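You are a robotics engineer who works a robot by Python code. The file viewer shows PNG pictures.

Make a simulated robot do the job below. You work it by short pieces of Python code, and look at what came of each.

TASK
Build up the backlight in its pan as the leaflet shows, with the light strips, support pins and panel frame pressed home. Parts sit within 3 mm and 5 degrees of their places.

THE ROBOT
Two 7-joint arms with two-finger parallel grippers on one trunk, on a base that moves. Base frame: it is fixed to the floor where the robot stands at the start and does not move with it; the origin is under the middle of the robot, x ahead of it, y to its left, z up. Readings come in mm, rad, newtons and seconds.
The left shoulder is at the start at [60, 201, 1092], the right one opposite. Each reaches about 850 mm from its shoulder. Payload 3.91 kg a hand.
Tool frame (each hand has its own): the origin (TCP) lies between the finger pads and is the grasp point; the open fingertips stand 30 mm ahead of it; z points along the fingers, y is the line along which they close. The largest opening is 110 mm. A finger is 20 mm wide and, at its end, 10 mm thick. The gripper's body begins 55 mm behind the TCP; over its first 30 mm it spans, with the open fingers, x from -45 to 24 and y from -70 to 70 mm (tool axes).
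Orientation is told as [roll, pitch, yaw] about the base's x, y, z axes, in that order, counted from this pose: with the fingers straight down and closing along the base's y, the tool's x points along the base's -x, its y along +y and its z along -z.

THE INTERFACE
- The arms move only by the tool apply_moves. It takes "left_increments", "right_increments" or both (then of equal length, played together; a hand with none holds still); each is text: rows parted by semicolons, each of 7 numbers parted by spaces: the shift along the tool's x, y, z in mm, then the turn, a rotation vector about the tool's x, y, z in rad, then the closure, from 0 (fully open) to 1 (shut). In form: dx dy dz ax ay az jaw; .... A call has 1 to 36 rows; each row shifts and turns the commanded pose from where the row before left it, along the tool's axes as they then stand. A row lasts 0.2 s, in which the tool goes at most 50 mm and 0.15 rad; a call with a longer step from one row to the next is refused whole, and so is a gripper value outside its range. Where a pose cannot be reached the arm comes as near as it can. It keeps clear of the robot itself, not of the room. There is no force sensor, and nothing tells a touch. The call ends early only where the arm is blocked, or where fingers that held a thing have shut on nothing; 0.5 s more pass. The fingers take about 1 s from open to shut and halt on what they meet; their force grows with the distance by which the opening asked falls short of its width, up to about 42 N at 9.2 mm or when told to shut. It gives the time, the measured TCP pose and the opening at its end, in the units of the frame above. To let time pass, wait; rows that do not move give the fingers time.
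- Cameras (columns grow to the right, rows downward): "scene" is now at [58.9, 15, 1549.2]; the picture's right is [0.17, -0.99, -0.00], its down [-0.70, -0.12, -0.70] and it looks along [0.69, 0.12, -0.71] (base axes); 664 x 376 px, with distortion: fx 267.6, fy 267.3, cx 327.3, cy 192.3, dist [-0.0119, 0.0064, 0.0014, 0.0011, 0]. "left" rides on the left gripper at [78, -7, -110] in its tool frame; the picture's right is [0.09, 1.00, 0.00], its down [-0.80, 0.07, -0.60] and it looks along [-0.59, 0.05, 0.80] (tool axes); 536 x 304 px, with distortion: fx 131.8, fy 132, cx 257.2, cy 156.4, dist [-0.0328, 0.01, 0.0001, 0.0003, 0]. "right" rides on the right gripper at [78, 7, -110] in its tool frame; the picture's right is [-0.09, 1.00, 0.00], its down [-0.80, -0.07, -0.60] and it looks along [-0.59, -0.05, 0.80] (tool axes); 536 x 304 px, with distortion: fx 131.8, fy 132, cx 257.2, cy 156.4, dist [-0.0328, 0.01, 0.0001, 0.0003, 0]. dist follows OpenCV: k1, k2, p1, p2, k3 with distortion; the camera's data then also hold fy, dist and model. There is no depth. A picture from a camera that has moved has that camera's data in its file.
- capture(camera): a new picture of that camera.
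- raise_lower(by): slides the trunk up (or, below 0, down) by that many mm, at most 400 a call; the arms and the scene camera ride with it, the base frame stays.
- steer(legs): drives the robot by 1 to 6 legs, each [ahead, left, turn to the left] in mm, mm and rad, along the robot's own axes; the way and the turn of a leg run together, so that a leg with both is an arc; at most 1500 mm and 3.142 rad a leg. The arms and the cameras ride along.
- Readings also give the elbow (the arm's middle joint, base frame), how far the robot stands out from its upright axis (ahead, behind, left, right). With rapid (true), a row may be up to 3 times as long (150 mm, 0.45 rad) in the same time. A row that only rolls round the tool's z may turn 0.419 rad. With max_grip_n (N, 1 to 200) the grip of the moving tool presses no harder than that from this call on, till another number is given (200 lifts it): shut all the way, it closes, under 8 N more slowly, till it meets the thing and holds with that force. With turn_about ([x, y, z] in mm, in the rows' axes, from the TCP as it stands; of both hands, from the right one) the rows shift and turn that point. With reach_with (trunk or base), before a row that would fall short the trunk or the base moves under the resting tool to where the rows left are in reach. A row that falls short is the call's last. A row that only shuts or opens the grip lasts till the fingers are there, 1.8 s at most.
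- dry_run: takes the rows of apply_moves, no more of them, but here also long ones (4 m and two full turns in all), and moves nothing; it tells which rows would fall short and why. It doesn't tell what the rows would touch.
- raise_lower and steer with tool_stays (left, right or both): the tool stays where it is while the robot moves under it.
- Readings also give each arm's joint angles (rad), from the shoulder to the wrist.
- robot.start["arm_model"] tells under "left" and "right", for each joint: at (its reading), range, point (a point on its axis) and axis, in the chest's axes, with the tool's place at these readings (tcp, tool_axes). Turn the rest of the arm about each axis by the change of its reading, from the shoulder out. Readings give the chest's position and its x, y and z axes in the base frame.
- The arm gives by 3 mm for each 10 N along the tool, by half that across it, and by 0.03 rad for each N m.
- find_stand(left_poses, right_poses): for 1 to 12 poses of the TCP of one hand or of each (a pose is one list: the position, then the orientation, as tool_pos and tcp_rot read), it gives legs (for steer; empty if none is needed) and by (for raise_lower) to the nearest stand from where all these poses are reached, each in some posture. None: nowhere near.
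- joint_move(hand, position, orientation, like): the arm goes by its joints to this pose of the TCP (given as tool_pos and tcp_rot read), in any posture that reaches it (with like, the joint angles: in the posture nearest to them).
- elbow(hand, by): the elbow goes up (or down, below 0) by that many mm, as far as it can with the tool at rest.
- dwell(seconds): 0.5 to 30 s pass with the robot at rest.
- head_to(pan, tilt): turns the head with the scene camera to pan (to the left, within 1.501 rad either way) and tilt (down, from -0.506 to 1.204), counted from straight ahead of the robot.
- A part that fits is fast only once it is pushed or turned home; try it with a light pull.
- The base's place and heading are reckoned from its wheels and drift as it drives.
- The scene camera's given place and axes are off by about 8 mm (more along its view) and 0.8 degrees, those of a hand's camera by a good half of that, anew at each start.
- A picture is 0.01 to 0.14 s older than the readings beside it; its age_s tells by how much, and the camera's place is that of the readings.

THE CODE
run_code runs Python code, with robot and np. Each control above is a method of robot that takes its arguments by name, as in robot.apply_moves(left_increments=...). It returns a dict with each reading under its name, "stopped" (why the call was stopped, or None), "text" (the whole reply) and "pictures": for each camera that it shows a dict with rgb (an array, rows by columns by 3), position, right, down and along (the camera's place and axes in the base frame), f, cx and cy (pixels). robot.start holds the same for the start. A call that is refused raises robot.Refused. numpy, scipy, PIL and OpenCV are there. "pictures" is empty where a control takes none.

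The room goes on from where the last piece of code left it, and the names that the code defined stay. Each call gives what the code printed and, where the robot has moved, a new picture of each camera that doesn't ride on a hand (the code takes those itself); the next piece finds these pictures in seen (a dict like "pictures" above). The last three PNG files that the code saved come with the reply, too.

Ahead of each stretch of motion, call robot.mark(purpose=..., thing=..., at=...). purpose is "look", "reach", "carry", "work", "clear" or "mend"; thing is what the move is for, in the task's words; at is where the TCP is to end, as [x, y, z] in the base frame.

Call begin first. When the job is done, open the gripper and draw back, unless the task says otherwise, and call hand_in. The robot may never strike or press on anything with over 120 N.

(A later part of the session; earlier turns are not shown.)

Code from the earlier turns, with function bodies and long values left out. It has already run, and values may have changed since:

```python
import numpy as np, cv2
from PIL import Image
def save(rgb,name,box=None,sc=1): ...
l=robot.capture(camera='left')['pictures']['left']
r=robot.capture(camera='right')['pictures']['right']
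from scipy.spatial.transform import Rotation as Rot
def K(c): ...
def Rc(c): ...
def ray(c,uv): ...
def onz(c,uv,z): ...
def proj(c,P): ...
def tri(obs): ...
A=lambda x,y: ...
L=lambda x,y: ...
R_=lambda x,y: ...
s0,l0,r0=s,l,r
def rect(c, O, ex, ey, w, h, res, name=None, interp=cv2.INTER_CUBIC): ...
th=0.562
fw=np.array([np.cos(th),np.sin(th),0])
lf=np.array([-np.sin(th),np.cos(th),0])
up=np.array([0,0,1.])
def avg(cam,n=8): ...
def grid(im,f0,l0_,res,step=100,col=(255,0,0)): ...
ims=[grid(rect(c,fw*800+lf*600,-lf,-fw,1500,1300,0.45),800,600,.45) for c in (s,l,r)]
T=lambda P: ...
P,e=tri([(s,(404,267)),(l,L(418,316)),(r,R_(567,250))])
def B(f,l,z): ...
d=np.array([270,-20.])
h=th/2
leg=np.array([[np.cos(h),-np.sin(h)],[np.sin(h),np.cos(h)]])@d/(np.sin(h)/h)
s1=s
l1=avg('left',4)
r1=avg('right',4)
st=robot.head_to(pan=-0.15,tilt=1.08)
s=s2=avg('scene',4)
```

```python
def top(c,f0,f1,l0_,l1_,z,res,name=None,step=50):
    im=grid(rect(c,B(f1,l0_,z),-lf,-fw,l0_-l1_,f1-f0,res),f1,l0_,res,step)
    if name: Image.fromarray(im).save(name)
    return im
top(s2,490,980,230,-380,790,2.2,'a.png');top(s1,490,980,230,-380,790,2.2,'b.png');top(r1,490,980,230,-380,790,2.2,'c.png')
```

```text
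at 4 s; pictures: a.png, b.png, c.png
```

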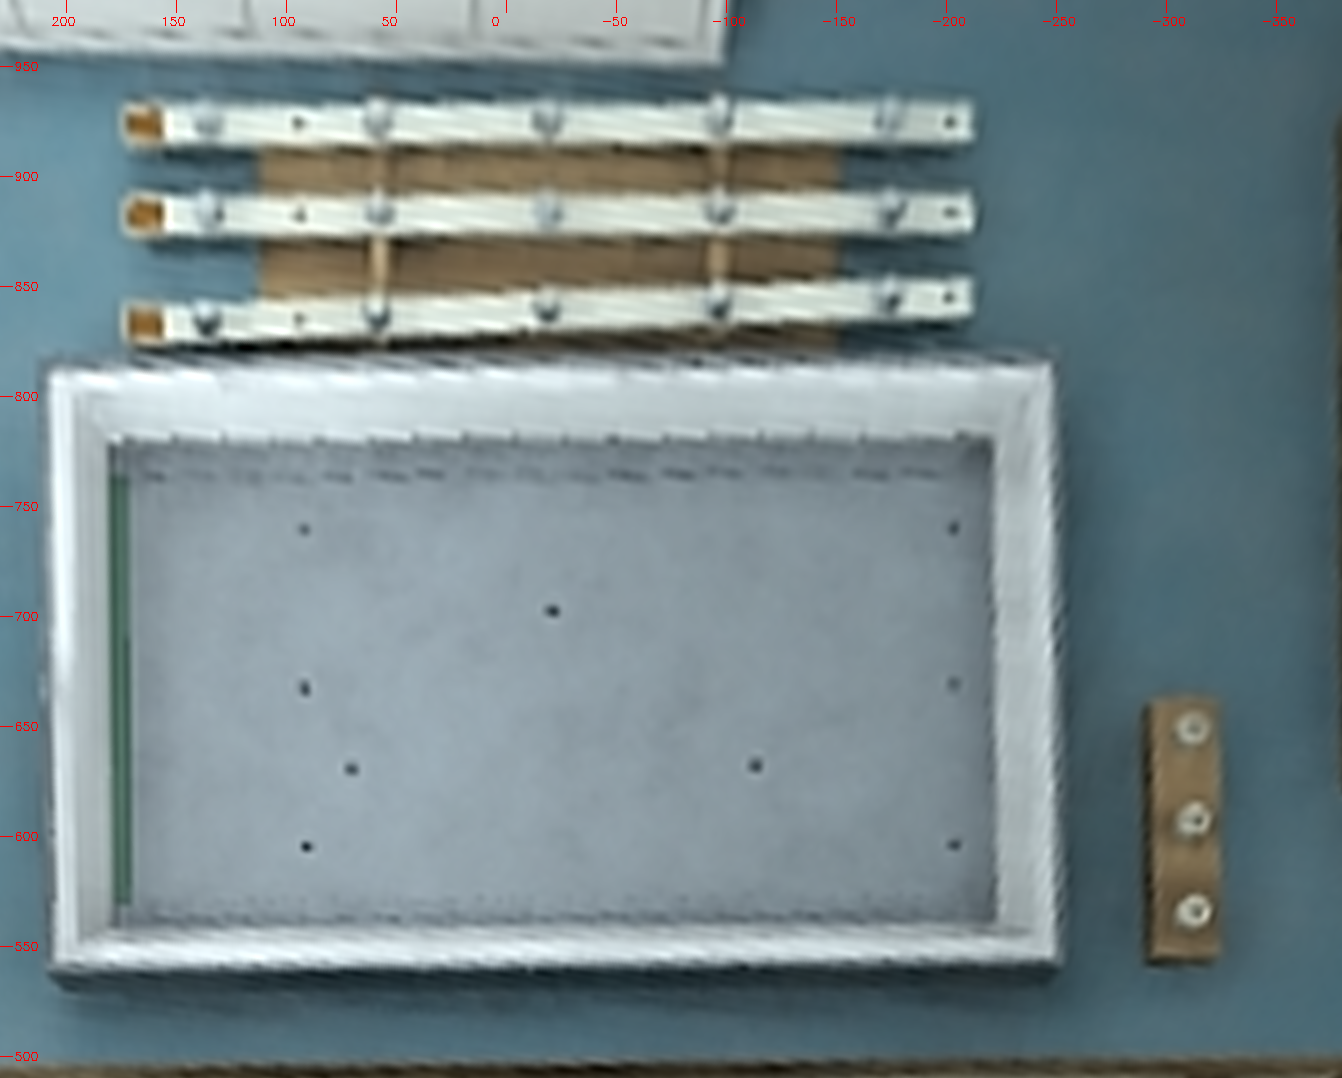

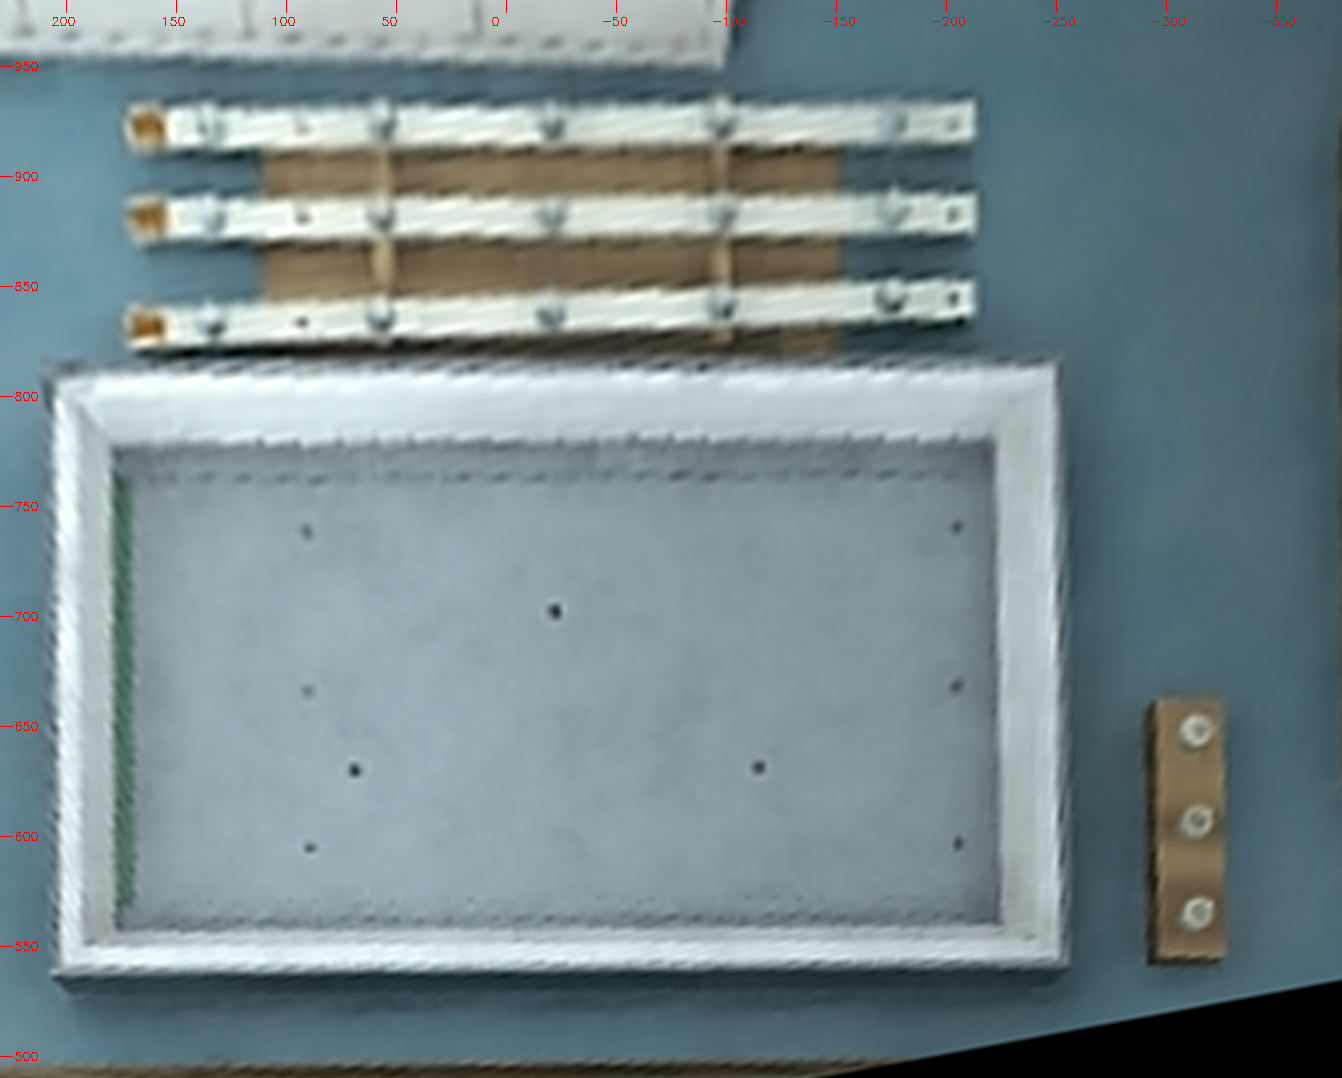

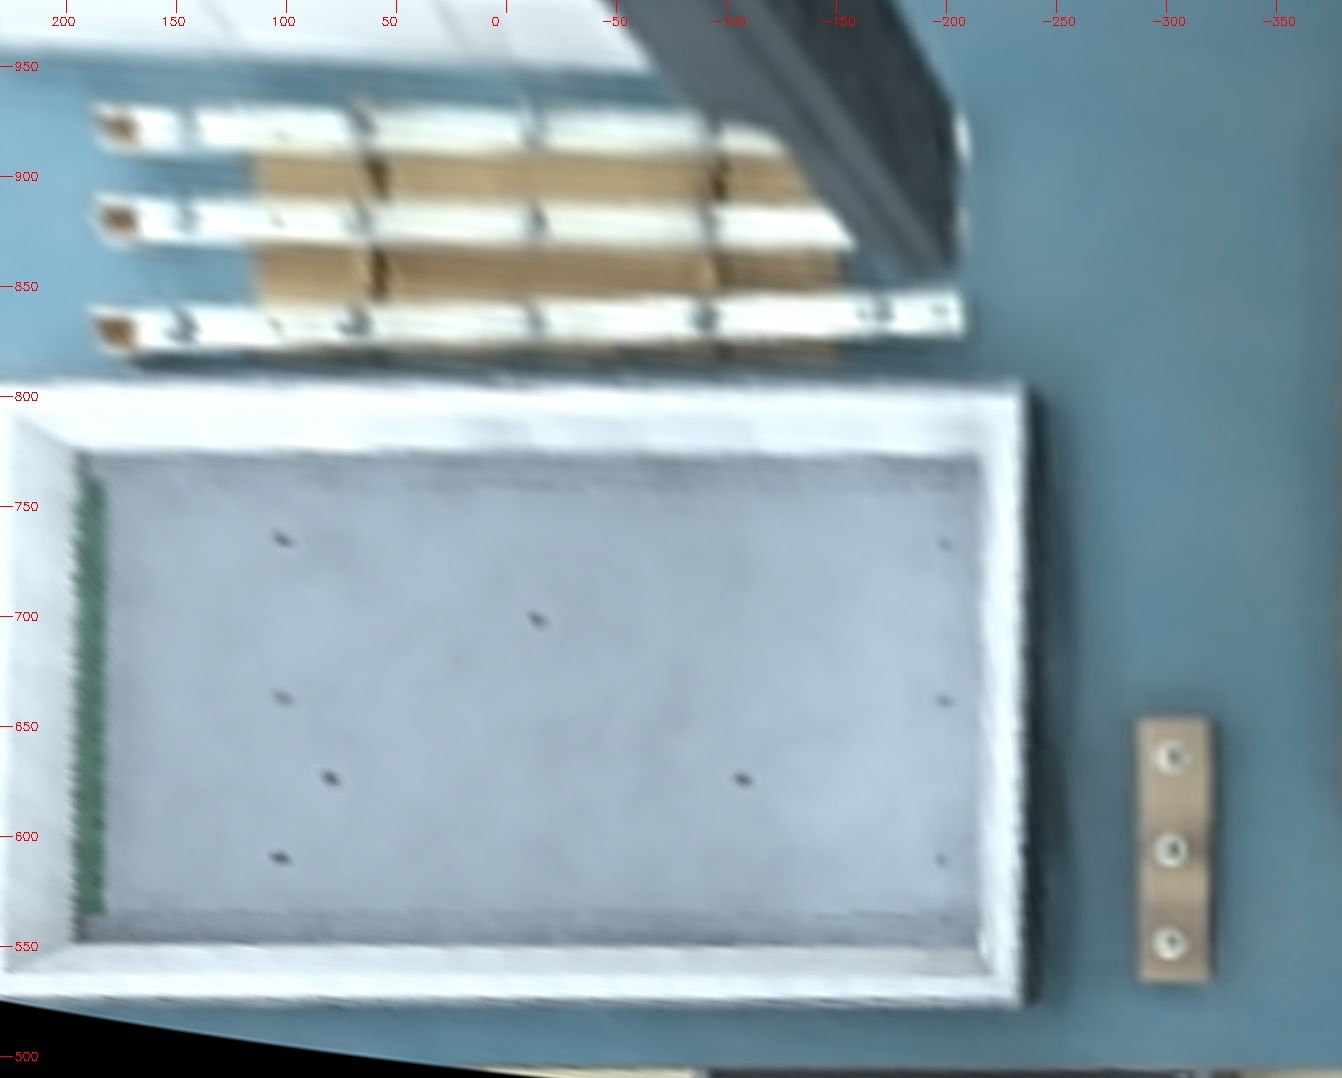

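```python
from scipy.optimize import least_squares
from scipy.spatial.transform import Slerp
R0=np.diag([-1.,1,-1]); TB=np.array([fw,lf,up]).T   # table->base
def rpy2R(r): return Rot.from_euler('xyz',r).as_matrix()@R0
def R2rpy(R): return Rot.from_matrix(R@R0.T).as_euler('xyz')
def pose(h,st_=None):
    st_=st_ or st
    return TB.T@np.array(st_[h+'_tool_pos']),TB.T@rpy2R(st_[h+'_tcp_rot'])
def Rd(yaw,pitch=0,roll=0): return rpy2R(np.radians([roll,pitch,yaw]))   # in table frame
def show(h='right'):
    p,R=pose(h); print(h,'pos',p,'rpy deg',np.degrees(R2rpy(R)),'w',st[h+'_width'],'stopped',st['stopped'],'t',st['time'],'chest z',st['chest position'][2],'q',st[h+'_joint angles'])
cmd={h:[*pose(h),0.0] for h in('left','right')}
J=lambda w:float(np.clip(1-w/110,0,1))
def mkrows(h,wps,start=None):
    # wps: (pos,R or None,jaw or None,max mm per row[,max rad per row])
    p,R,j=start or cmd[h]; rows=[]
    for w in wps:
        p1=np.array(w[0],float); R1=R if w[1] is None else w[1]; j1=j if w[2] is None else w[2]
        v=w[3]; wr=w[4] if len(w)>4 else 0.13
        rv=Rot.from_matrix(R.T@R1).as_rotvec()
        n=max(1,int(np.ceil(max(np.linalg.norm(p1-p)/v,np.linalg.norm(rv)/wr)-1e-6)))
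        Rk=R
        for k in range(n):
            rows.append([*(Rk.T@(p1-p)/n),*(rv/n),j1]); Rk=Rk@Rot.from_rotvec(rv/n).as_matrix()
        p,R,j=p1,R1,j1
    return rows,[p,R,j]
txt=lambda rows:'; '.join(' '.join('%.5f'%x for x in r) for r in rows)
def go(h,wps,**kw):
    global st
    rows,end=mkrows(h,wps)
    assert len(rows)<=36,len(rows)
    st=robot.apply_moves(**{h+'_increments':txt(rows)},**kw)
    cmd[h]=end; show(h)
    p,R=pose(h); print('   err',p-end[0],np.degrees(Rot.from_matrix(R@end[1].T).as_rotvec()))
    if st['stopped']: print(st['text'])
    return st
def dry(h,wps):
    rows,end=mkrows(h,wps); r=robot.dry_run(**{h+'_increments':txt(rows)}); print(len(rows),r['text'])
def mark(pu,thing,at): robot.mark(purpose=pu,thing=thing,at=[float(x) for x in TB@np.array(at,float)])
show('right');show('left')
dry('right',[((680,-200,1080),Rd(45),J(60),45),((720,-80,960),Rd(90),J(30),45),((830,-18,900),None,None,45),((830,-18,835),None,None,45),((910,-18,835),None,None,45),((590,-18,835),None,None,45)])
```

```text
right pos [ 675.18 -396.47 1215.3 ] rpy deg [0.   0.11 0.8 ] w 109.9 stopped None t 3.5 chest z 1092.5 q [0.017, 0.103, -0.171, 1.354, -0.326, 1.618, -0.213]
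left pos [ 654.03  325.08 1151.5 ] rpy deg [0.   0.   0.63] w 110.0 stopped None t 3.5 chest z 1092.5 q [0.031, 0.058, -0.089, 1.644, -0.347, 1.407, -0.068]
29 every row is in reach
at 4 s; pictures: scene
```

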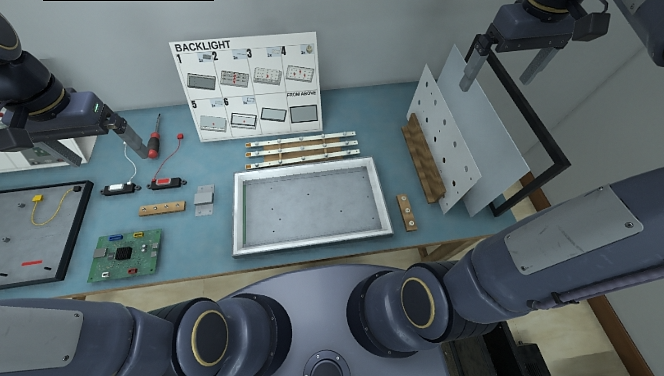

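```python
PICS={}
def snap(cam,name,n=4):
    cs=[robot.capture(camera=cam)['pictures'][cam] for _ in range(n)]
    c=dict(cs[-1]); c['rgb']=np.mean([x['rgb'].astype(np.float32) for x in cs],0).astype(np.float32)
    c['cam']=cam; c['st']={k:v for k,v in st.items() if k not in('pictures',)}; PICS[name]=c; return c
for n_,c,cam in [('s1',s1,'scene'),('s2',s2,'scene'),('l1',l1,'left'),('r1',r1,'right')]:
    c['cam']=cam; c['st']={k:v for k,v in st.items() if k!='pictures'}; PICS[n_]=c
mark('reach','light strip',(830,-18,880))
go('right',[((690,-220,1090),Rd(50),J(70),45)])
r2=snap('right','r2')
go('right',[((720,-90,950),Rd(90),J(32),45)])
r3=snap('right','r3'); s3=snap('scene','s3')
save(r2['rgb'][::-1,::-1],'a.png',None,2.5);save(r3['rgb'][::-1,::-1],'b.png',None,2.5)
top(r3,490,980,230,-380,800,2.2,'c.png');
```

```text
right pos [ 689.94 -221.77 1090.7 ] rpy deg [-0.23 -0.17 49.73] w 70.1 stopped None t 5.7 chest z 1092.5 q [-0.15, 0.236, 0.033, 1.778, -0.377, 1.211, -0.525]
   err [-0.06 -1.77  0.7 ] [-0.02 -0.29 -0.27]
right pos [720.98 -90.28 951.3 ] rpy deg [-0.06 -0.06 90.07] w 32.1 stopped None t 7.4 chest z 1092.5 q [-0.234, 0.693, 0.15, 1.772, -0.557, 0.887, -0.806]
   err [ 0.98 -0.28  1.3 ] [ 0.06 -0.06  0.07]
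at 7 s; pictures: scene, a.png, b.png, c.png
```

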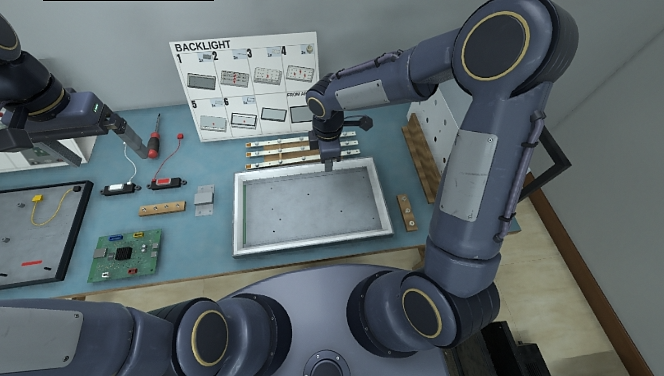

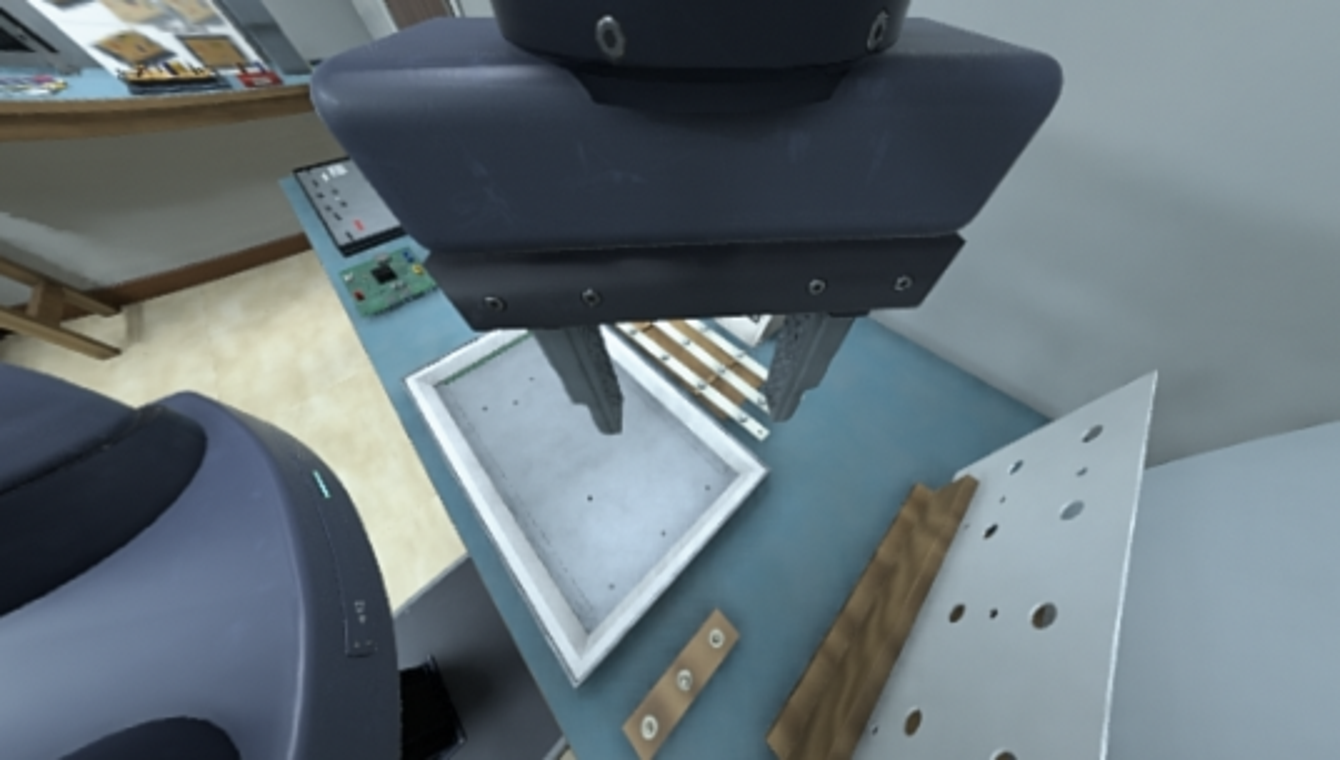

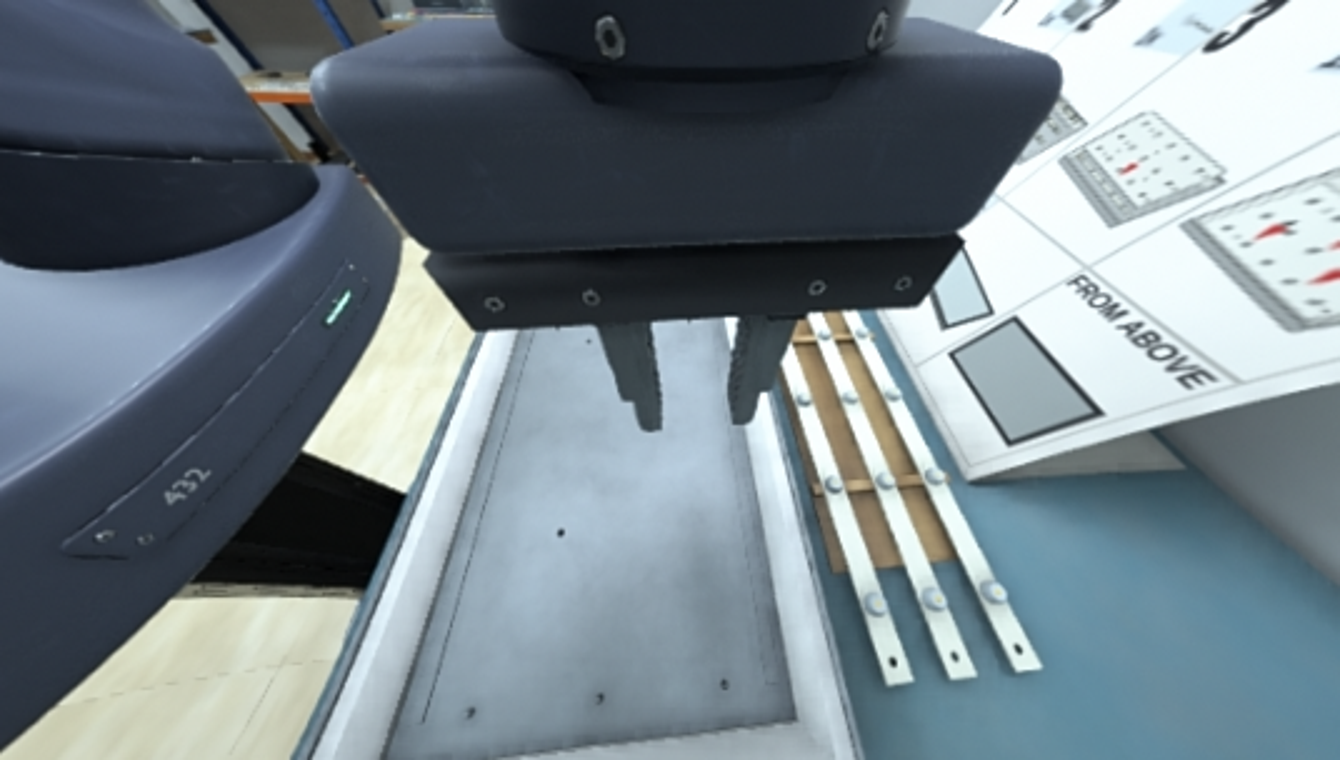

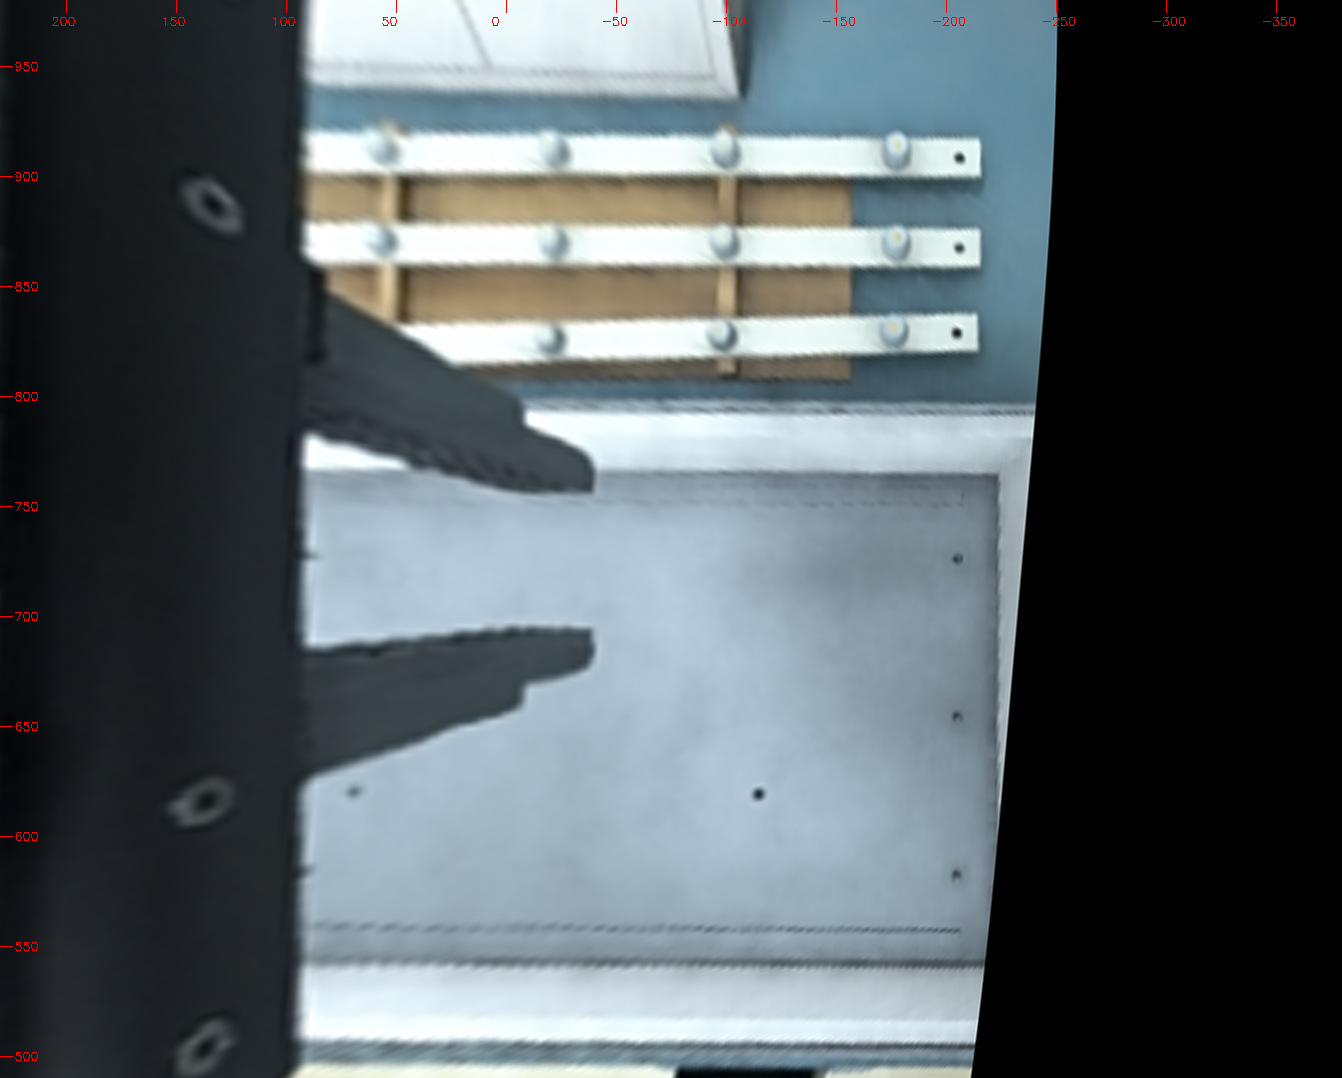

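```python
save(r3['rgb'][::-1,::-1],'a.png',(160,190,430,304),5.5)
# reflector sheet face-on
ims=[grid(rect(c,B(1000,-424,1050),-fw,-up,450,280,2.0),1050,1000,2.0,50) for c in (r2,s2)]
Image.fromarray(np.vstack(ims)).save('b.png')
save(l1['rgb'][::-1,::-1],'c.png',None,2.5)
```

```text
at 7 s; pictures: a.png, b.png, c.png
```

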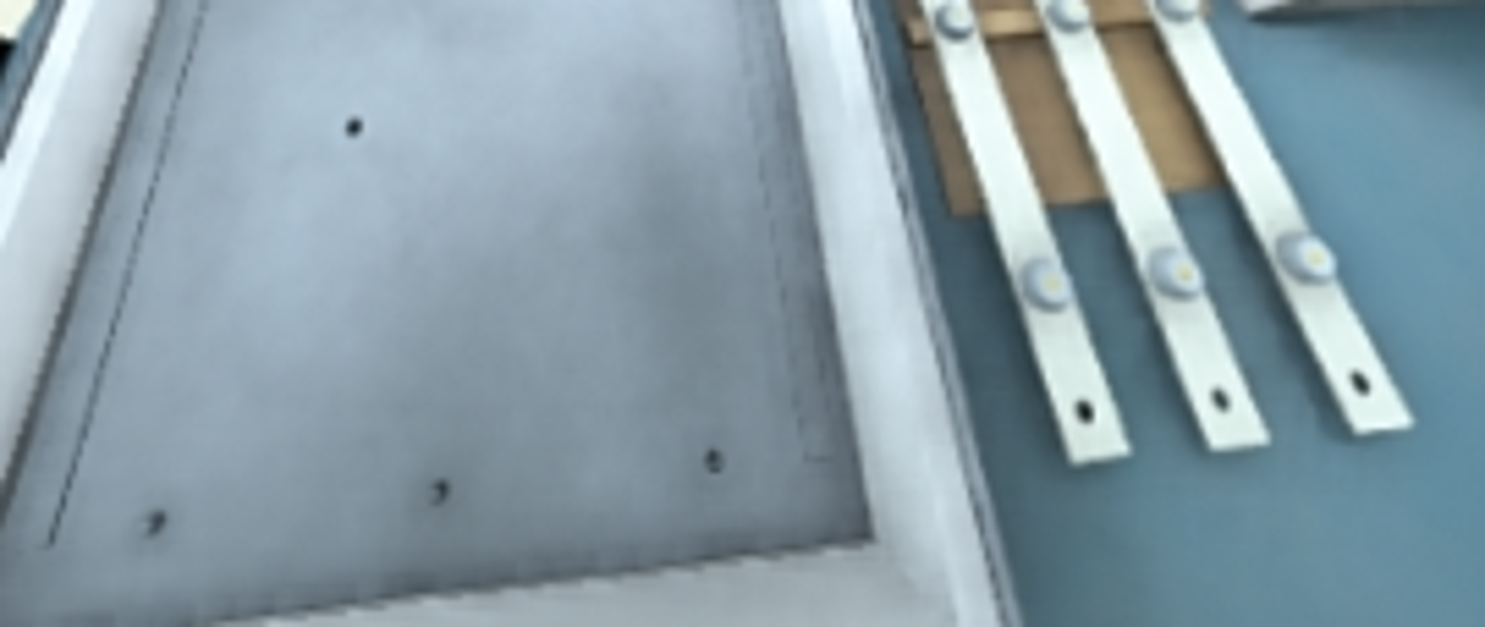

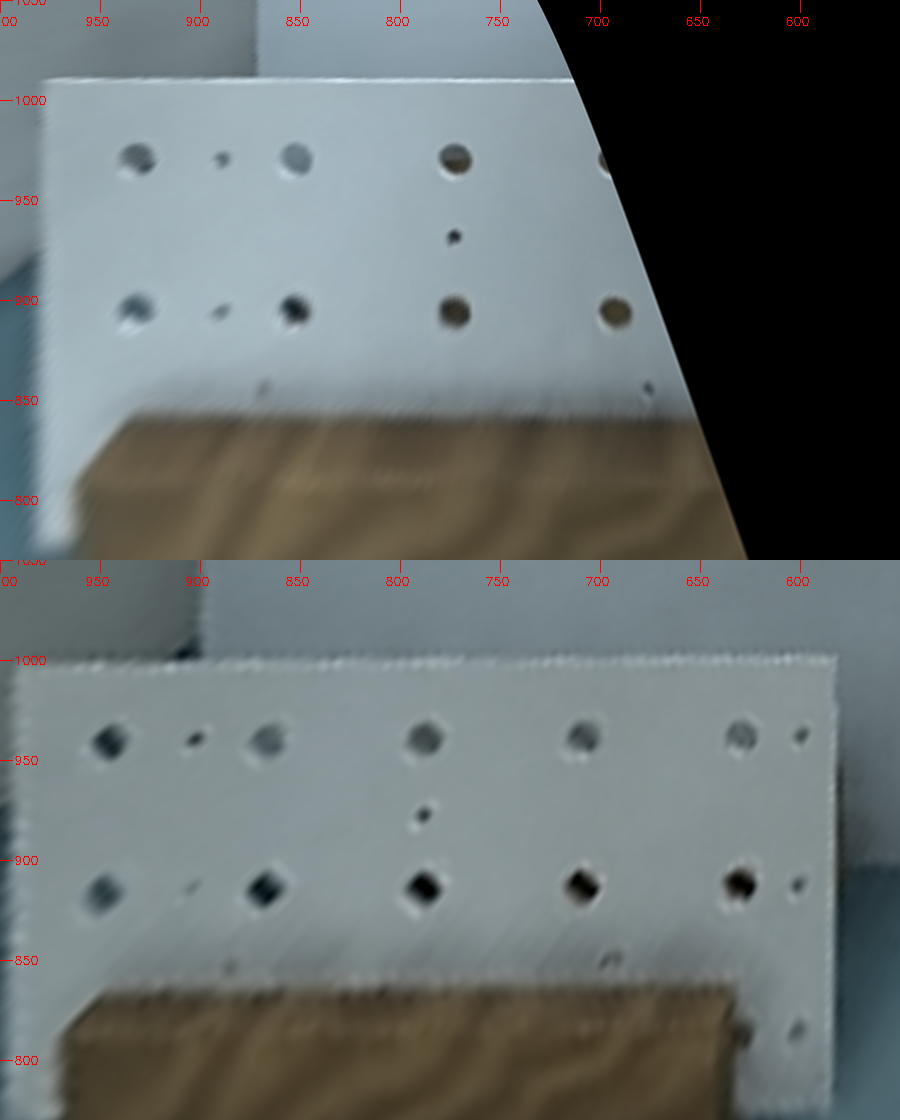

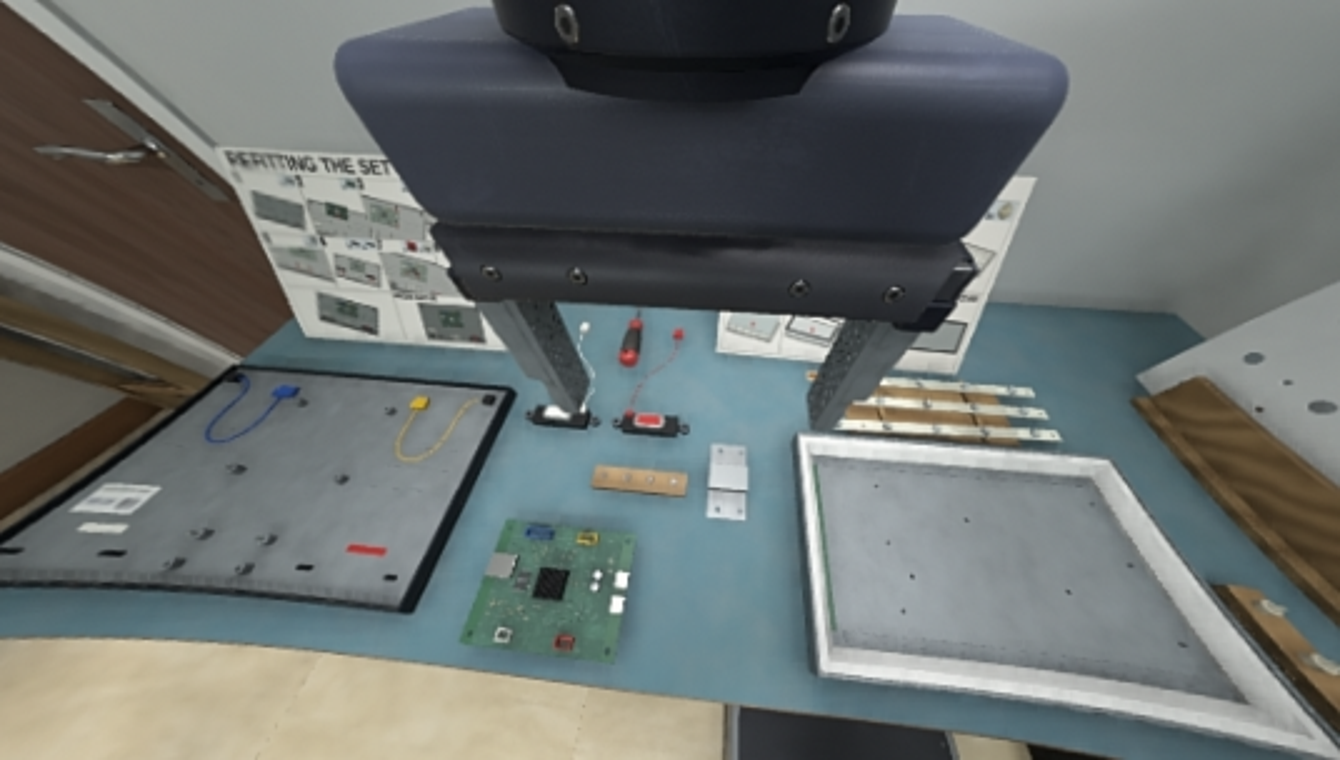

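```python
def blob(c,uv,r=3,sign=-1,search=2):
    g=np.asarray(c['rgb'],float).mean(2); u,v=int(round(uv[0])),int(round(uv[1]))
    H,W=g.shape
    if not(r+search<u<W-r-search-1 and r+search<v<H-r-search-1): return None
    d=sign*(cv2.GaussianBlur(g,(0,0),0.6)-cv2.medianBlur(g.astype(np.uint8),2*r+1))
    w=d[v-search:v+search+1,u-search:u+search+1]; k=np.unravel_index(np.argmax(w),w.shape)
    u+=k[1]-search; v+=k[0]-search
    pt=g[v-r:v+r+1,u-r:u+r+1]; Y,X=np.mgrid[-r:r+1,-r:r+1]
    rr=np.hypot(X,Y); ring=(rr>r-1.01)&(rr<=r+.3)
    bg=np.median(pt[ring]); a=np.clip(sign*(pt-bg),0,None)*(rr<=r-.7); pk=a.max()
    a=np.clip(a-.15*pk,0,None)
    if a.sum()==0: return None
    return np.array([u+(a*X).sum()/a.sum(),v+(a*Y).sum()/a.sum()]),pk
OBS={}
def addb(pic,name,uv,r=3,search=2,sig=0.25):
    b=blob(PICS[pic],uv,r=r,search=search)
    if b is None: print('no',pic,name); return
    OBS[pic,name]=(b[0],sig); 
    if np.linalg.norm(b[0]-uv)>1.2: print('moved',pic,name,b[0]-uv,b[1])
def fromtop(pic,xy,f1=980,l0_=230,z=790,res=2.2): return proj(PICS[pic],B(f1-xy[1]/res,l0_-xy[0]/res,z))[0]
F=lambda x,y,sc=2.5,x0=0,y0=0:np.array([535-(x0+(x+.5)/sc-.5),303-(y0+(y+.5)/sc-.5)])
ts={'L3':(305,529),'L2':(305,688),'L1':(306,846),'R3':(954,527),'R2':(954,683),'R1':(954,844),'Hm':(552,610),'Hl':(351,769),'Hr':(755,765),'a3':(299,123),'a2':(299,215),'a1':(298,319),'b3':(950,122),'b2':(950,212),'b1':(949,298)}
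for k,v in ts.items():
    rr=2 if k[0] in 'ab' else 3
    addb('s2',k,fromtop('s2',v),r=rr,search=1); addb('s1',k,fromtop('s1',(v[0]+3,v[1]+2)),r=rr,search=1)
for k,v in {'L3':(283,539),'L2':(283,698),'L1':(280,858),'R3':(945,544),'R2':(945,701),'R1':(941,859),'Hm':(537,619),'Hl':(330,778),'Hr':(742,779),'b1':(939,313)}.items(): addb('r1',k,fromtop('r1',v),r=2 if k[0]=='b' else 3,search=1)
for k,v in {'L1':(485,408),'L2':(531,378),'Hl':(516,402),'Hr':(590,498),'R1':(611,586),'R2':(663,533),'R3':(708,487),'b1':(758,431)}.items(): addb('r2',k,F(*v),r=2 if k[0]=='b' else 3,search=1)
for k,v in {'Hl':(588,341),'Hr':(560,532),'R1':(471,712),'R2':(600,698),'R3':(724,684),'b1':(893,662),'b2':(954,657),'b3':(1018,649)}.items(): addb('r3',k,F(*v),r=4,search=1)
for k,v in {'L3':(876,486),'L2':(888,542),'L1':(903,610),'Hl':(912,576),'Hm':(966,520),'Hr':(1068,591),'R3':(1092,503),'R2':(1130,565),'R1':(1183,644),'b1':(1049,434)}.items(): addb('l1',k,F(*v),r=2 if k[0]=='b' else 3,search=1)
DEL={c:np.zeros(6) for c in('scene','left','right')}; PD={}; PT={}
def cor(c,dl=None,pd=None):
    dl=DEL[c['cam']] if dl is None else dl
    if pd is not None: dl=dl+pd
    R=Rc(c); o=dict(c); o['position']=np.array(c['position'])+R.T@dl[:3]
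    R2=(R.T@Rot.from_rotvec(dl[3:]/1000).as_matrix()).T
    o['right'],o['down'],o['along']=R2; return o
def C(n): return cor(PICS[n],pd=PD.get(n))
EXTRA=[]
def BA(verbose=True):
    names=sorted({k[1] for k in OBS}); names=[n for n in names if sum(k[1]==n for k in OBS)>1]
    pics=sorted({k[0] for k in OBS}); cams=list(DEL)
    for n in names:
        if n not in PT: PT[n]=TB.T@tri([(C(k[0]),v[0]) for k,v in OBS.items() if k[1]==n])[0]
        if not 700<PT[n][2]<1200: PT[n]=TB.T@[onz(C(k[0]),v[0],800) for k,v in OBS.items() if k[1]==n][0]
    x0=np.concatenate([DEL[c] for c in cams]+[PD.get(p,np.zeros(6)) for p in pics]+[PT[n] for n in names])
    def un(x):
        D={c:x[6*i:6*i+6] for i,c in enumerate(cams)}; o=18
        P={p:x[o+6*i:o+6*i+6] for i,p in enumerate(pics)}; o+=6*len(pics)
        return D,P,{n:x[o+3*i:o+3*i+3] for i,n in enumerate(names)}
    def res(x,rep=False):
        D,P,X=un(x); out=[]
        for p in pics:
            ks=[k for k in OBS if k[0]==p and k[1] in X]
            if ks:
                c=cor(PICS[p],D[PICS[p]['cam']],P[p])
                e=proj(c,np.array([X[k[1]] for k in ks])@TB.T)-np.array([OBS[k][0] for k in ks])
                out.append((e/np.array([[OBS[k][1]] for k in ks])).ravel())
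                if rep: print(p,'rms %.2f'%np.sqrt((e**2).mean()),P[p],[(k[1],x_.round(1)) for k,x_ in zip(ks,e) if np.abs(x_).max()>2.6*OBS[k][1]])
            out.append(P[p]/np.array([.4,.4,.4,1.5,1.5,1.5]))
        for c in cams: out.append(D[c]/(np.array([6,6,9,10,10,10.])*(1 if c=='scene' else .6)))
        for f in EXTRA: out.append(np.ravel(f(D,X)))
        return np.concatenate(out)
    r=least_squares(res,x0,loss='soft_l1',f_scale=2.0,max_nfev=40)
    D,P,X=un(r.x); DEL.update(D); PD.update(P); PT.update(X)
    sd=un(np.sqrt(np.abs(np.diag(np.linalg.pinv(r.jac.T@r.jac)))))
    if verbose:
        res(r.x,True)
        for c in cams: print(c,DEL[c],'+-',sd[0][c])
        for n in names: print(n,PT[n],'+-',sd[2][n])
EXTRA.append(lambda D,X:[(X[k][2]-X['b1'][2])/.3 for k in('a1','a2','a3','b2','b3')]+[(X[k][2]-X['R1'][2])/.3 for k in('L1','L2','L3','R2','R3')]+[(X[k][2]-X['Hr'][2])/.3 for k in('Hl','Hm')])
BA()
```

```text
moved r1 b1 [0.32 2.24] 57.791666666666686
moved l1 b1 [0.3 2.3] 87.62500000000001
l1 rms 0.43 [ 0.02 -0.03 -0.01  0.34 -0.49  0.3 ] [('b1', array([-0.3, -1.9]))]
r1 rms 0.44 [-0.11  0.02  0.17 -0.65 -2.31  0.01] [('b1', array([-0.8, -1.7]))]
r2 rms 0.13 [ 0.42  0.02 -0.04  0.16  1.83  1.1 ] []
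r3 rms 0.15 [-0.25 -0.03 -0.16  0.61  0.07 -1.7 ] []
s1 rms 0.10 [-0.08  0.02 -0.04  0.05 -0.71  0.11] []
s2 rms 0.08 [ 0.08 -0.02  0.03 -0.06  0.91 -0.07] []
scene [ 0.01  1.5  -4.7  -0.8   8.75  1.99] +- [3.02 2.93 2.92 3.55 3.83 3.4 ]
left [  1.38  -2.82  -2.14   5.96 -10.12   5.19] +- [2.42 2.68 3.55 4.42 4.34 3.84]
right [ 1.66  0.27 -3.95  2.07 -3.25 -8.68] +- [1.57 2.21 2.95 2.96 3.07 3.26]
Hl [620.69  61.56 806.01] +- [1.31 1.47 3.95]
Hm [690.84 -28.55 805.95] +- [1.35 1.3  3.95]
Hr [ 620.84 -118.94  805.95] +- [1.05 1.01 3.95]
L1 [585.38  81.66 807.29] +- [1.31 1.53 3.96]
L2 [655.75  81.77 807.13] +- [1.44 1.57 3.96]
L3 [725.81  81.77 807.28] +- [1.65 1.67 3.96]
R1 [ 585.85 -207.7   807.19] +- [1.   0.93 3.95]
R2 [ 656.42 -207.59  807.14] +- [1.12 1.01 3.97]
R3 [ 726.64 -207.71  807.14] +- [1.32 1.15 3.97]
a1 [820.32  83.59 806.32] +- [2.24 1.89 4.28]
a2 [866.57  83.03 806.32] +- [2.43 1.97 4.28]
a3 [907.3   83.04 806.32] +- [2.63 2.06 4.28]
b1 [ 829.53 -206.46  806.32] +- [1.8  1.41 4.27]
b2 [ 867.34 -207.7   806.32] +- [2.03 1.52 4.28]
b3 [ 908.08 -207.69  806.32] +- [2.26 1.63 4.28]
at 7 s; pictures: none, as the robot has not moved
```

```python
for k in[('r1','b1'),('l1','b1')]: OBS.pop(k)
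def tool2base(pic,h,P):
    s_=PICS[pic]['st']; return np.array(s_[h+'_tool_pos'])+np.array(P,float)@rpy2R(s_[h+'_tcp_rot']).T
def zoom(pic,uv,r=16,sc=12,pts=None,gain=1.0,ry=None):
    c=PICS[pic]; ry=ry or r; u0,v0=int(round(uv[0]))-r,int(round(uv[1]))-ry
    M=np.array([[1/sc,0,u0],[0,1/sc,v0]]); im=cv2.warpAffine(np.asarray(c['rgb'],np.float32),M,(2*r*sc,2*ry*sc),flags=cv2.INTER_CUBIC|cv2.WARP_INVERSE_MAP)
    im=np.ascontiguousarray(np.clip(im*gain,0,255).astype(np.uint8))
    stp=5 if sc>=9 else 10 if sc>=4 else 20
    for u in range(u0,u0+2*r):
        if u%stp==0: cv2.line(im,((u-u0)*sc,0),((u-u0)*sc,6),(255,255,0)); cv2.putText(im,str(u),((u-u0)*sc-10,17),0,.35,(255,255,0))
    for v in range(v0,v0+2*ry):
        if v%stp==0: cv2.line(im,(0,(v-v0)*sc),(6,(v-v0)*sc),(255,255,0)); cv2.putText(im,str(v),(8,(v-v0)*sc+4),0,.35,(255,255,0))
    if pts is not None:
        for p in pts:
            if np.all(np.abs(p)<5000): cv2.drawMarker(im,(int(round((p[0]-u0)*sc)),int(round((p[1]-v0)*sc))),(255,0,0),cv2.MARKER_CROSS,7,1)
    return im
rows_=[]
for sg in(-1,1):
    ims=[]
    for p in('r1','r2','r3'):
        w=PICS[p]['st']['right_width']
        P=[[x,sg*(w/2+y),z] for x in(10,-10) for y in(0,10) for z in(30,0)]
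        uv=proj(C(p),tool2base(p,'right',P)); ims.append(zoom(p,uv[0]+[sg*5,10],20,12,uv,1.3))
    rows_.append(np.hstack(ims))
Image.fromarray(np.vstack(rows_)).save('a.png')
```

```text
at 7 s; pictures: a.png
```

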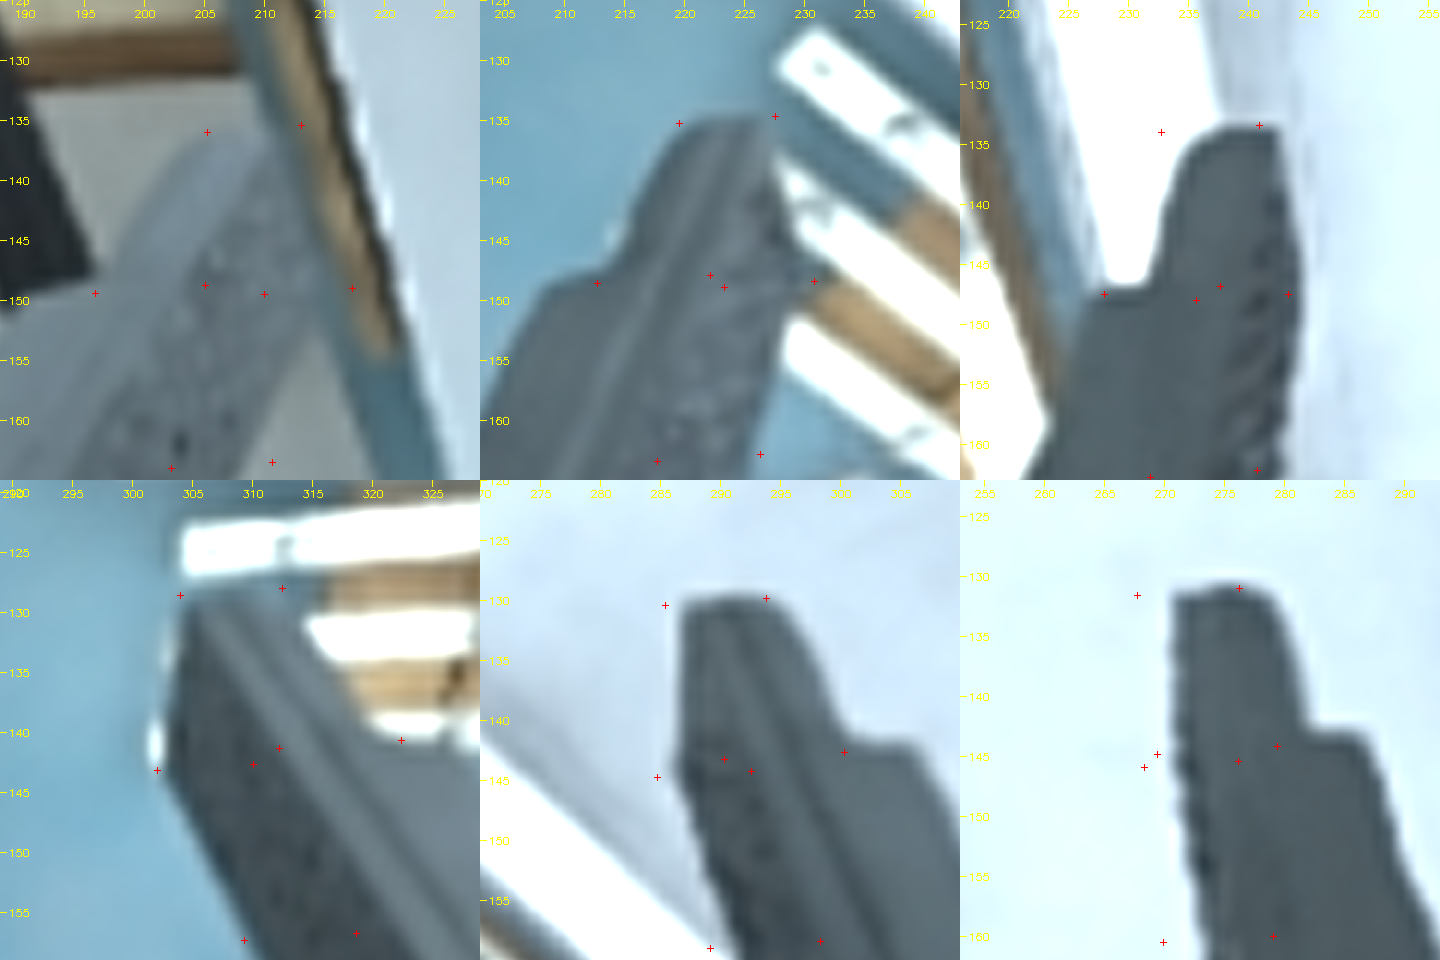

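```python
def camintool(pic,h):
    c=PICS[pic]; s_=c['st']; R=rpy2R(s_[h+'_tcp_rot'])
    return R.T@(np.array(c['position'])-np.array(s_[h+'_tool_pos'])),R.T@Rc(c).T
for p in('r1','r2','r3'):
    t,R=camintool(p,'right'); print(t,np.degrees(Rot.from_matrix(R).as_rotvec()))
r0['st']=robot.start; r0['cam']='right'; PICS['r0']=r0; t,R=camintool('r0','right'); print(t,np.degrees(Rot.from_matrix(R).as_rotvec()))
for i in range(3):
    x=robot.capture(camera='right'); print(x['pictures']['right']['position'],x['pictures']['right']['along'],x['text'],x['taken'])
print(st['pictures'].keys(), st['pictures'].get('right',{}).get('position'))
```

```text
[  77.84    5.34 -111.54] [-27.49 -30.15  91.63]
[  78.43    5.86 -111.66] [-27.51 -30.14  91.5 ]
[  77.49    9.04 -109.49] [-27.64 -30.31  91.44]
[  78.21    5.1  -110.32] [-27.61 -30.13  91.53]
[ 691.9  237.3 1060.7] [-0.27  0.53 -0.8 ] taken 
[ 691.9  237.3 1060.7] [-0.27  0.53 -0.8 ] taken 
[ 691.9  237.3 1060.7] [-0.27  0.53 -0.8 ] taken 
dict_keys([]) None
at 7 s; pictures: none, as the robot has not moved
```

```python
l3=snap('left','l3')
for p in('l1','l3'): print(PICS[p]['position'].tolist(),PICS[p]['along'].tolist(),PICS[p]['right'].tolist(),camintool(p,'left')[0])
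for p in('r1','r2','r3'): s_=PICS[p]['st']; print(s_['left_tool_pos'],s_['left_tcp_rot'],s_['left_joint angles'],s_['chest position'],s_['robot x, y, heading'],s_['chest axes'][0])
for p in('s2','s3'): print(PICS[p]['position'].tolist(),PICS[p]['along'].tolist())
l0['st']=robot.start; l0['cam']='left'; PICS['l0']=l0; print(camintool('l0','left')[0])
for k in('Hl','Hm','Hr','L1'): print(blob(l3,OBS['l1',k][0])[0]-OBS['l1',k][0],blob(s3,OBS['s2',k][0])[0]-OBS['s2',k][0])
```

```text
[319.2, 575.3, 1263.0] [0.4657, 0.3663, -0.8056] [-0.6157, 0.788, 0.0024] [  77.44   -7.51 -111.5 ]
[318.0, 576.5, 1263.2] [0.4681, 0.3641, -0.8052] [-0.6148, 0.7887, -0.0009] [  77.8    -5.86 -110.9 ]
[380.2, 623.6, 1151.5] [0.0, 0.0, 0.573] [0.031, 0.058, -0.089, 1.644, -0.347, 1.407, -0.068] [238.0, 128.5, 1092.5] [241.0, 127.5, 0.577] [0.84, 0.5426, -0.0013]
[380.3, 623.1, 1152.5] [0.0, 0.0, 0.573] [0.031, 0.058, -0.089, 1.644, -0.347, 1.407, -0.068] [237.9, 128.8, 1092.5] [241.0, 127.5, 0.577] [0.84, 0.5427, -0.0014]
[380.2, 623.6, 1152.3] [0.0, 0.0, 0.573] [0.031, 0.056, -0.089, 1.646, -0.347, 1.407, -0.068] [238.1, 129.4, 1092.5] [241.0, 127.5, 0.577] [0.84, 0.5425, -0.0018]
[277.7, 141.2, 1526.6] [0.4291, 0.1943, -0.8821]
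[277.8, 142.5, 1526.6] [0.429, 0.1934, -0.8824]
[  78.22   -7.69 -110.25]
[-0.05  0.07] [0.19 0.14]
[-0.13 -0.07] [ 0.11 -0.02]
[-0.18  0.09] [0.21 0.13]
[0.02 0.08] [ 0.24 -0.01]
at 7 s; pictures: none, as the robot has not moved
```

```python
MT={'right':(np.array([78,7,-110.]),Rot.from_matrix([camintool(p,'right')[1] for p in('r0','r1','r2','r3')]).mean().as_matrix()),
    'left':(np.array([78,-7,-110.]),Rot.from_matrix([camintool(p,'left')[1] for p in('l0','l1','l3')]).mean().as_matrix())}
def fixpose(c):
    h=c['cam']
    if h=='scene': return c
    s_=c['st']; R=rpy2R(s_[h+'_tcp_rot']); c['position']=np.array(s_[h+'_tool_pos'])+R@MT[h][0]
    c['right'],c['down'],c['along']=(R@MT[h][1]).T; return c
for c in PICS.values(): fixpose(c)
_snap=snap
def snap(cam,name,n=4): return fixpose(_snap(cam,name,n))
def toolcam(h,D=None,pic=None):
    c=dict(PICS[pic or h[0]+'1']); c['position']=MT[h][0]; c['right'],c['down'],c['along']=MT[h][1].T
    return cor(c,(D or DEL)[h])
FT=[(-109.9,(210.8,136.0),.8),(109.9,(304.7,128.9),.8),(-70.1,(226.7,134.7),.5),(70.1,(286.7,130.0),.5),(-32.1,(242.5,133.4),.5),(32.1,(270.5,131.3),.5)]
def fing(D,X):
    e=proj(toolcam('right',D),[[9.7,w/2+.5*np.sign(w),29.8] for w,_,_ in FT])-np.array([f[1] for f in FT])
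    return e/np.array([[f[2]*.7,f[2]*2] for f in FT])
EXTRA.append(fing)
BA()
mark('reach','light strip',(824,-45,880))
go('right',[((790,-62,915),Rd(91),J(32),45),((824,-45,875),Rd(91.8),J(32),30)])
r4=snap('right','r4'); l4=snap('left','l4')
save(r4['rgb'][::-1,::-1],'b.png',None,2.5)
top(C('r4'),690,950,170,-200,806,3.6,'c.png',10);
```

```text
l1 rms 0.09 [ 0.02 -0.01 -0.02  0.27 -0.32  0.25] []
r1 rms 0.14 [ 0.04  0.04  0.06 -0.65 -0.99  0.54] []
r2 rms 0.08 [ 0.08 -0.02 -0.1   0.3   0.51  0.1 ] []
r3 rms 0.07 [-0.06 -0.07  0.    0.33  0.54 -1.13] []
s1 rms 0.09 [-0.02  0.04  0.03 -0.28 -0.12 -0.  ] []
s2 rms 0.10 [ 0.02 -0.04 -0.04  0.26  0.31  0.06] []
scene [-0.98  0.05 -1.45 -0.88  9.04  2.51] +- [3.07 2.82 2.04 3.43 3.74 3.05]
left [ 1.28 -1.02 -3.04  4.7  -5.56  4.25] +- [2.   2.27 2.96 4.36 3.88 3.47]
right [ 0.55 -0.03 -1.69 -1.87 -1.59 -8.  ] +- [0.44 0.69 0.86 2.53 2.51 2.63]
Hl [623.15  62.38 805.48] +- [0.86 1.08 1.45]
Hm [693.26 -27.53 805.44] +- [0.8  0.95 1.46]
Hr [ 623.42 -117.88  805.42] +- [0.64 0.71 1.44]
L1 [587.89  82.38 806.78] +- [0.93 1.11 1.46]
L2 [658.11  82.62 806.67] +- [0.93 1.14 1.46]
L3 [728.1   82.73 806.85] +- [1.02 1.21 1.46]
R1 [ 588.58 -206.39  806.72] +- [0.72 0.63 1.44]
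R2 [ 658.93 -206.25  806.67] +- [0.66 0.63 1.45]
R3 [ 728.89 -206.34  806.69] +- [0.71 0.7  1.46]
a1 [819.93  83.72 809.62] +- [1.92 1.43 2.63]
a2 [865.87  83.13 809.62] +- [2.09 1.49 2.63]
a3 [906.31  83.11 809.62] +- [2.25 1.56 2.63]
b1 [ 828.68 -204.9   809.62] +- [1.43 0.91 2.61]
b2 [ 866.36 -205.81  809.61] +- [1.74 1.02 2.63]
b3 [ 906.3  -205.77  809.62] +- [2.07 1.11 2.63]
right pos [823.72 -46.49 876.3 ] rpy deg [ 0.11  0.29 91.67] w 32.1 stopped None t 8.7 chest z 1092.0 q [-0.225, 1.087, 0.138, 1.29, -0.571, 0.96, -0.913]
   err [-0.28 -1.49  1.3 ] [-0.29  0.11 -0.13]
at 9 s; pictures: scene, b.png, c.png
```

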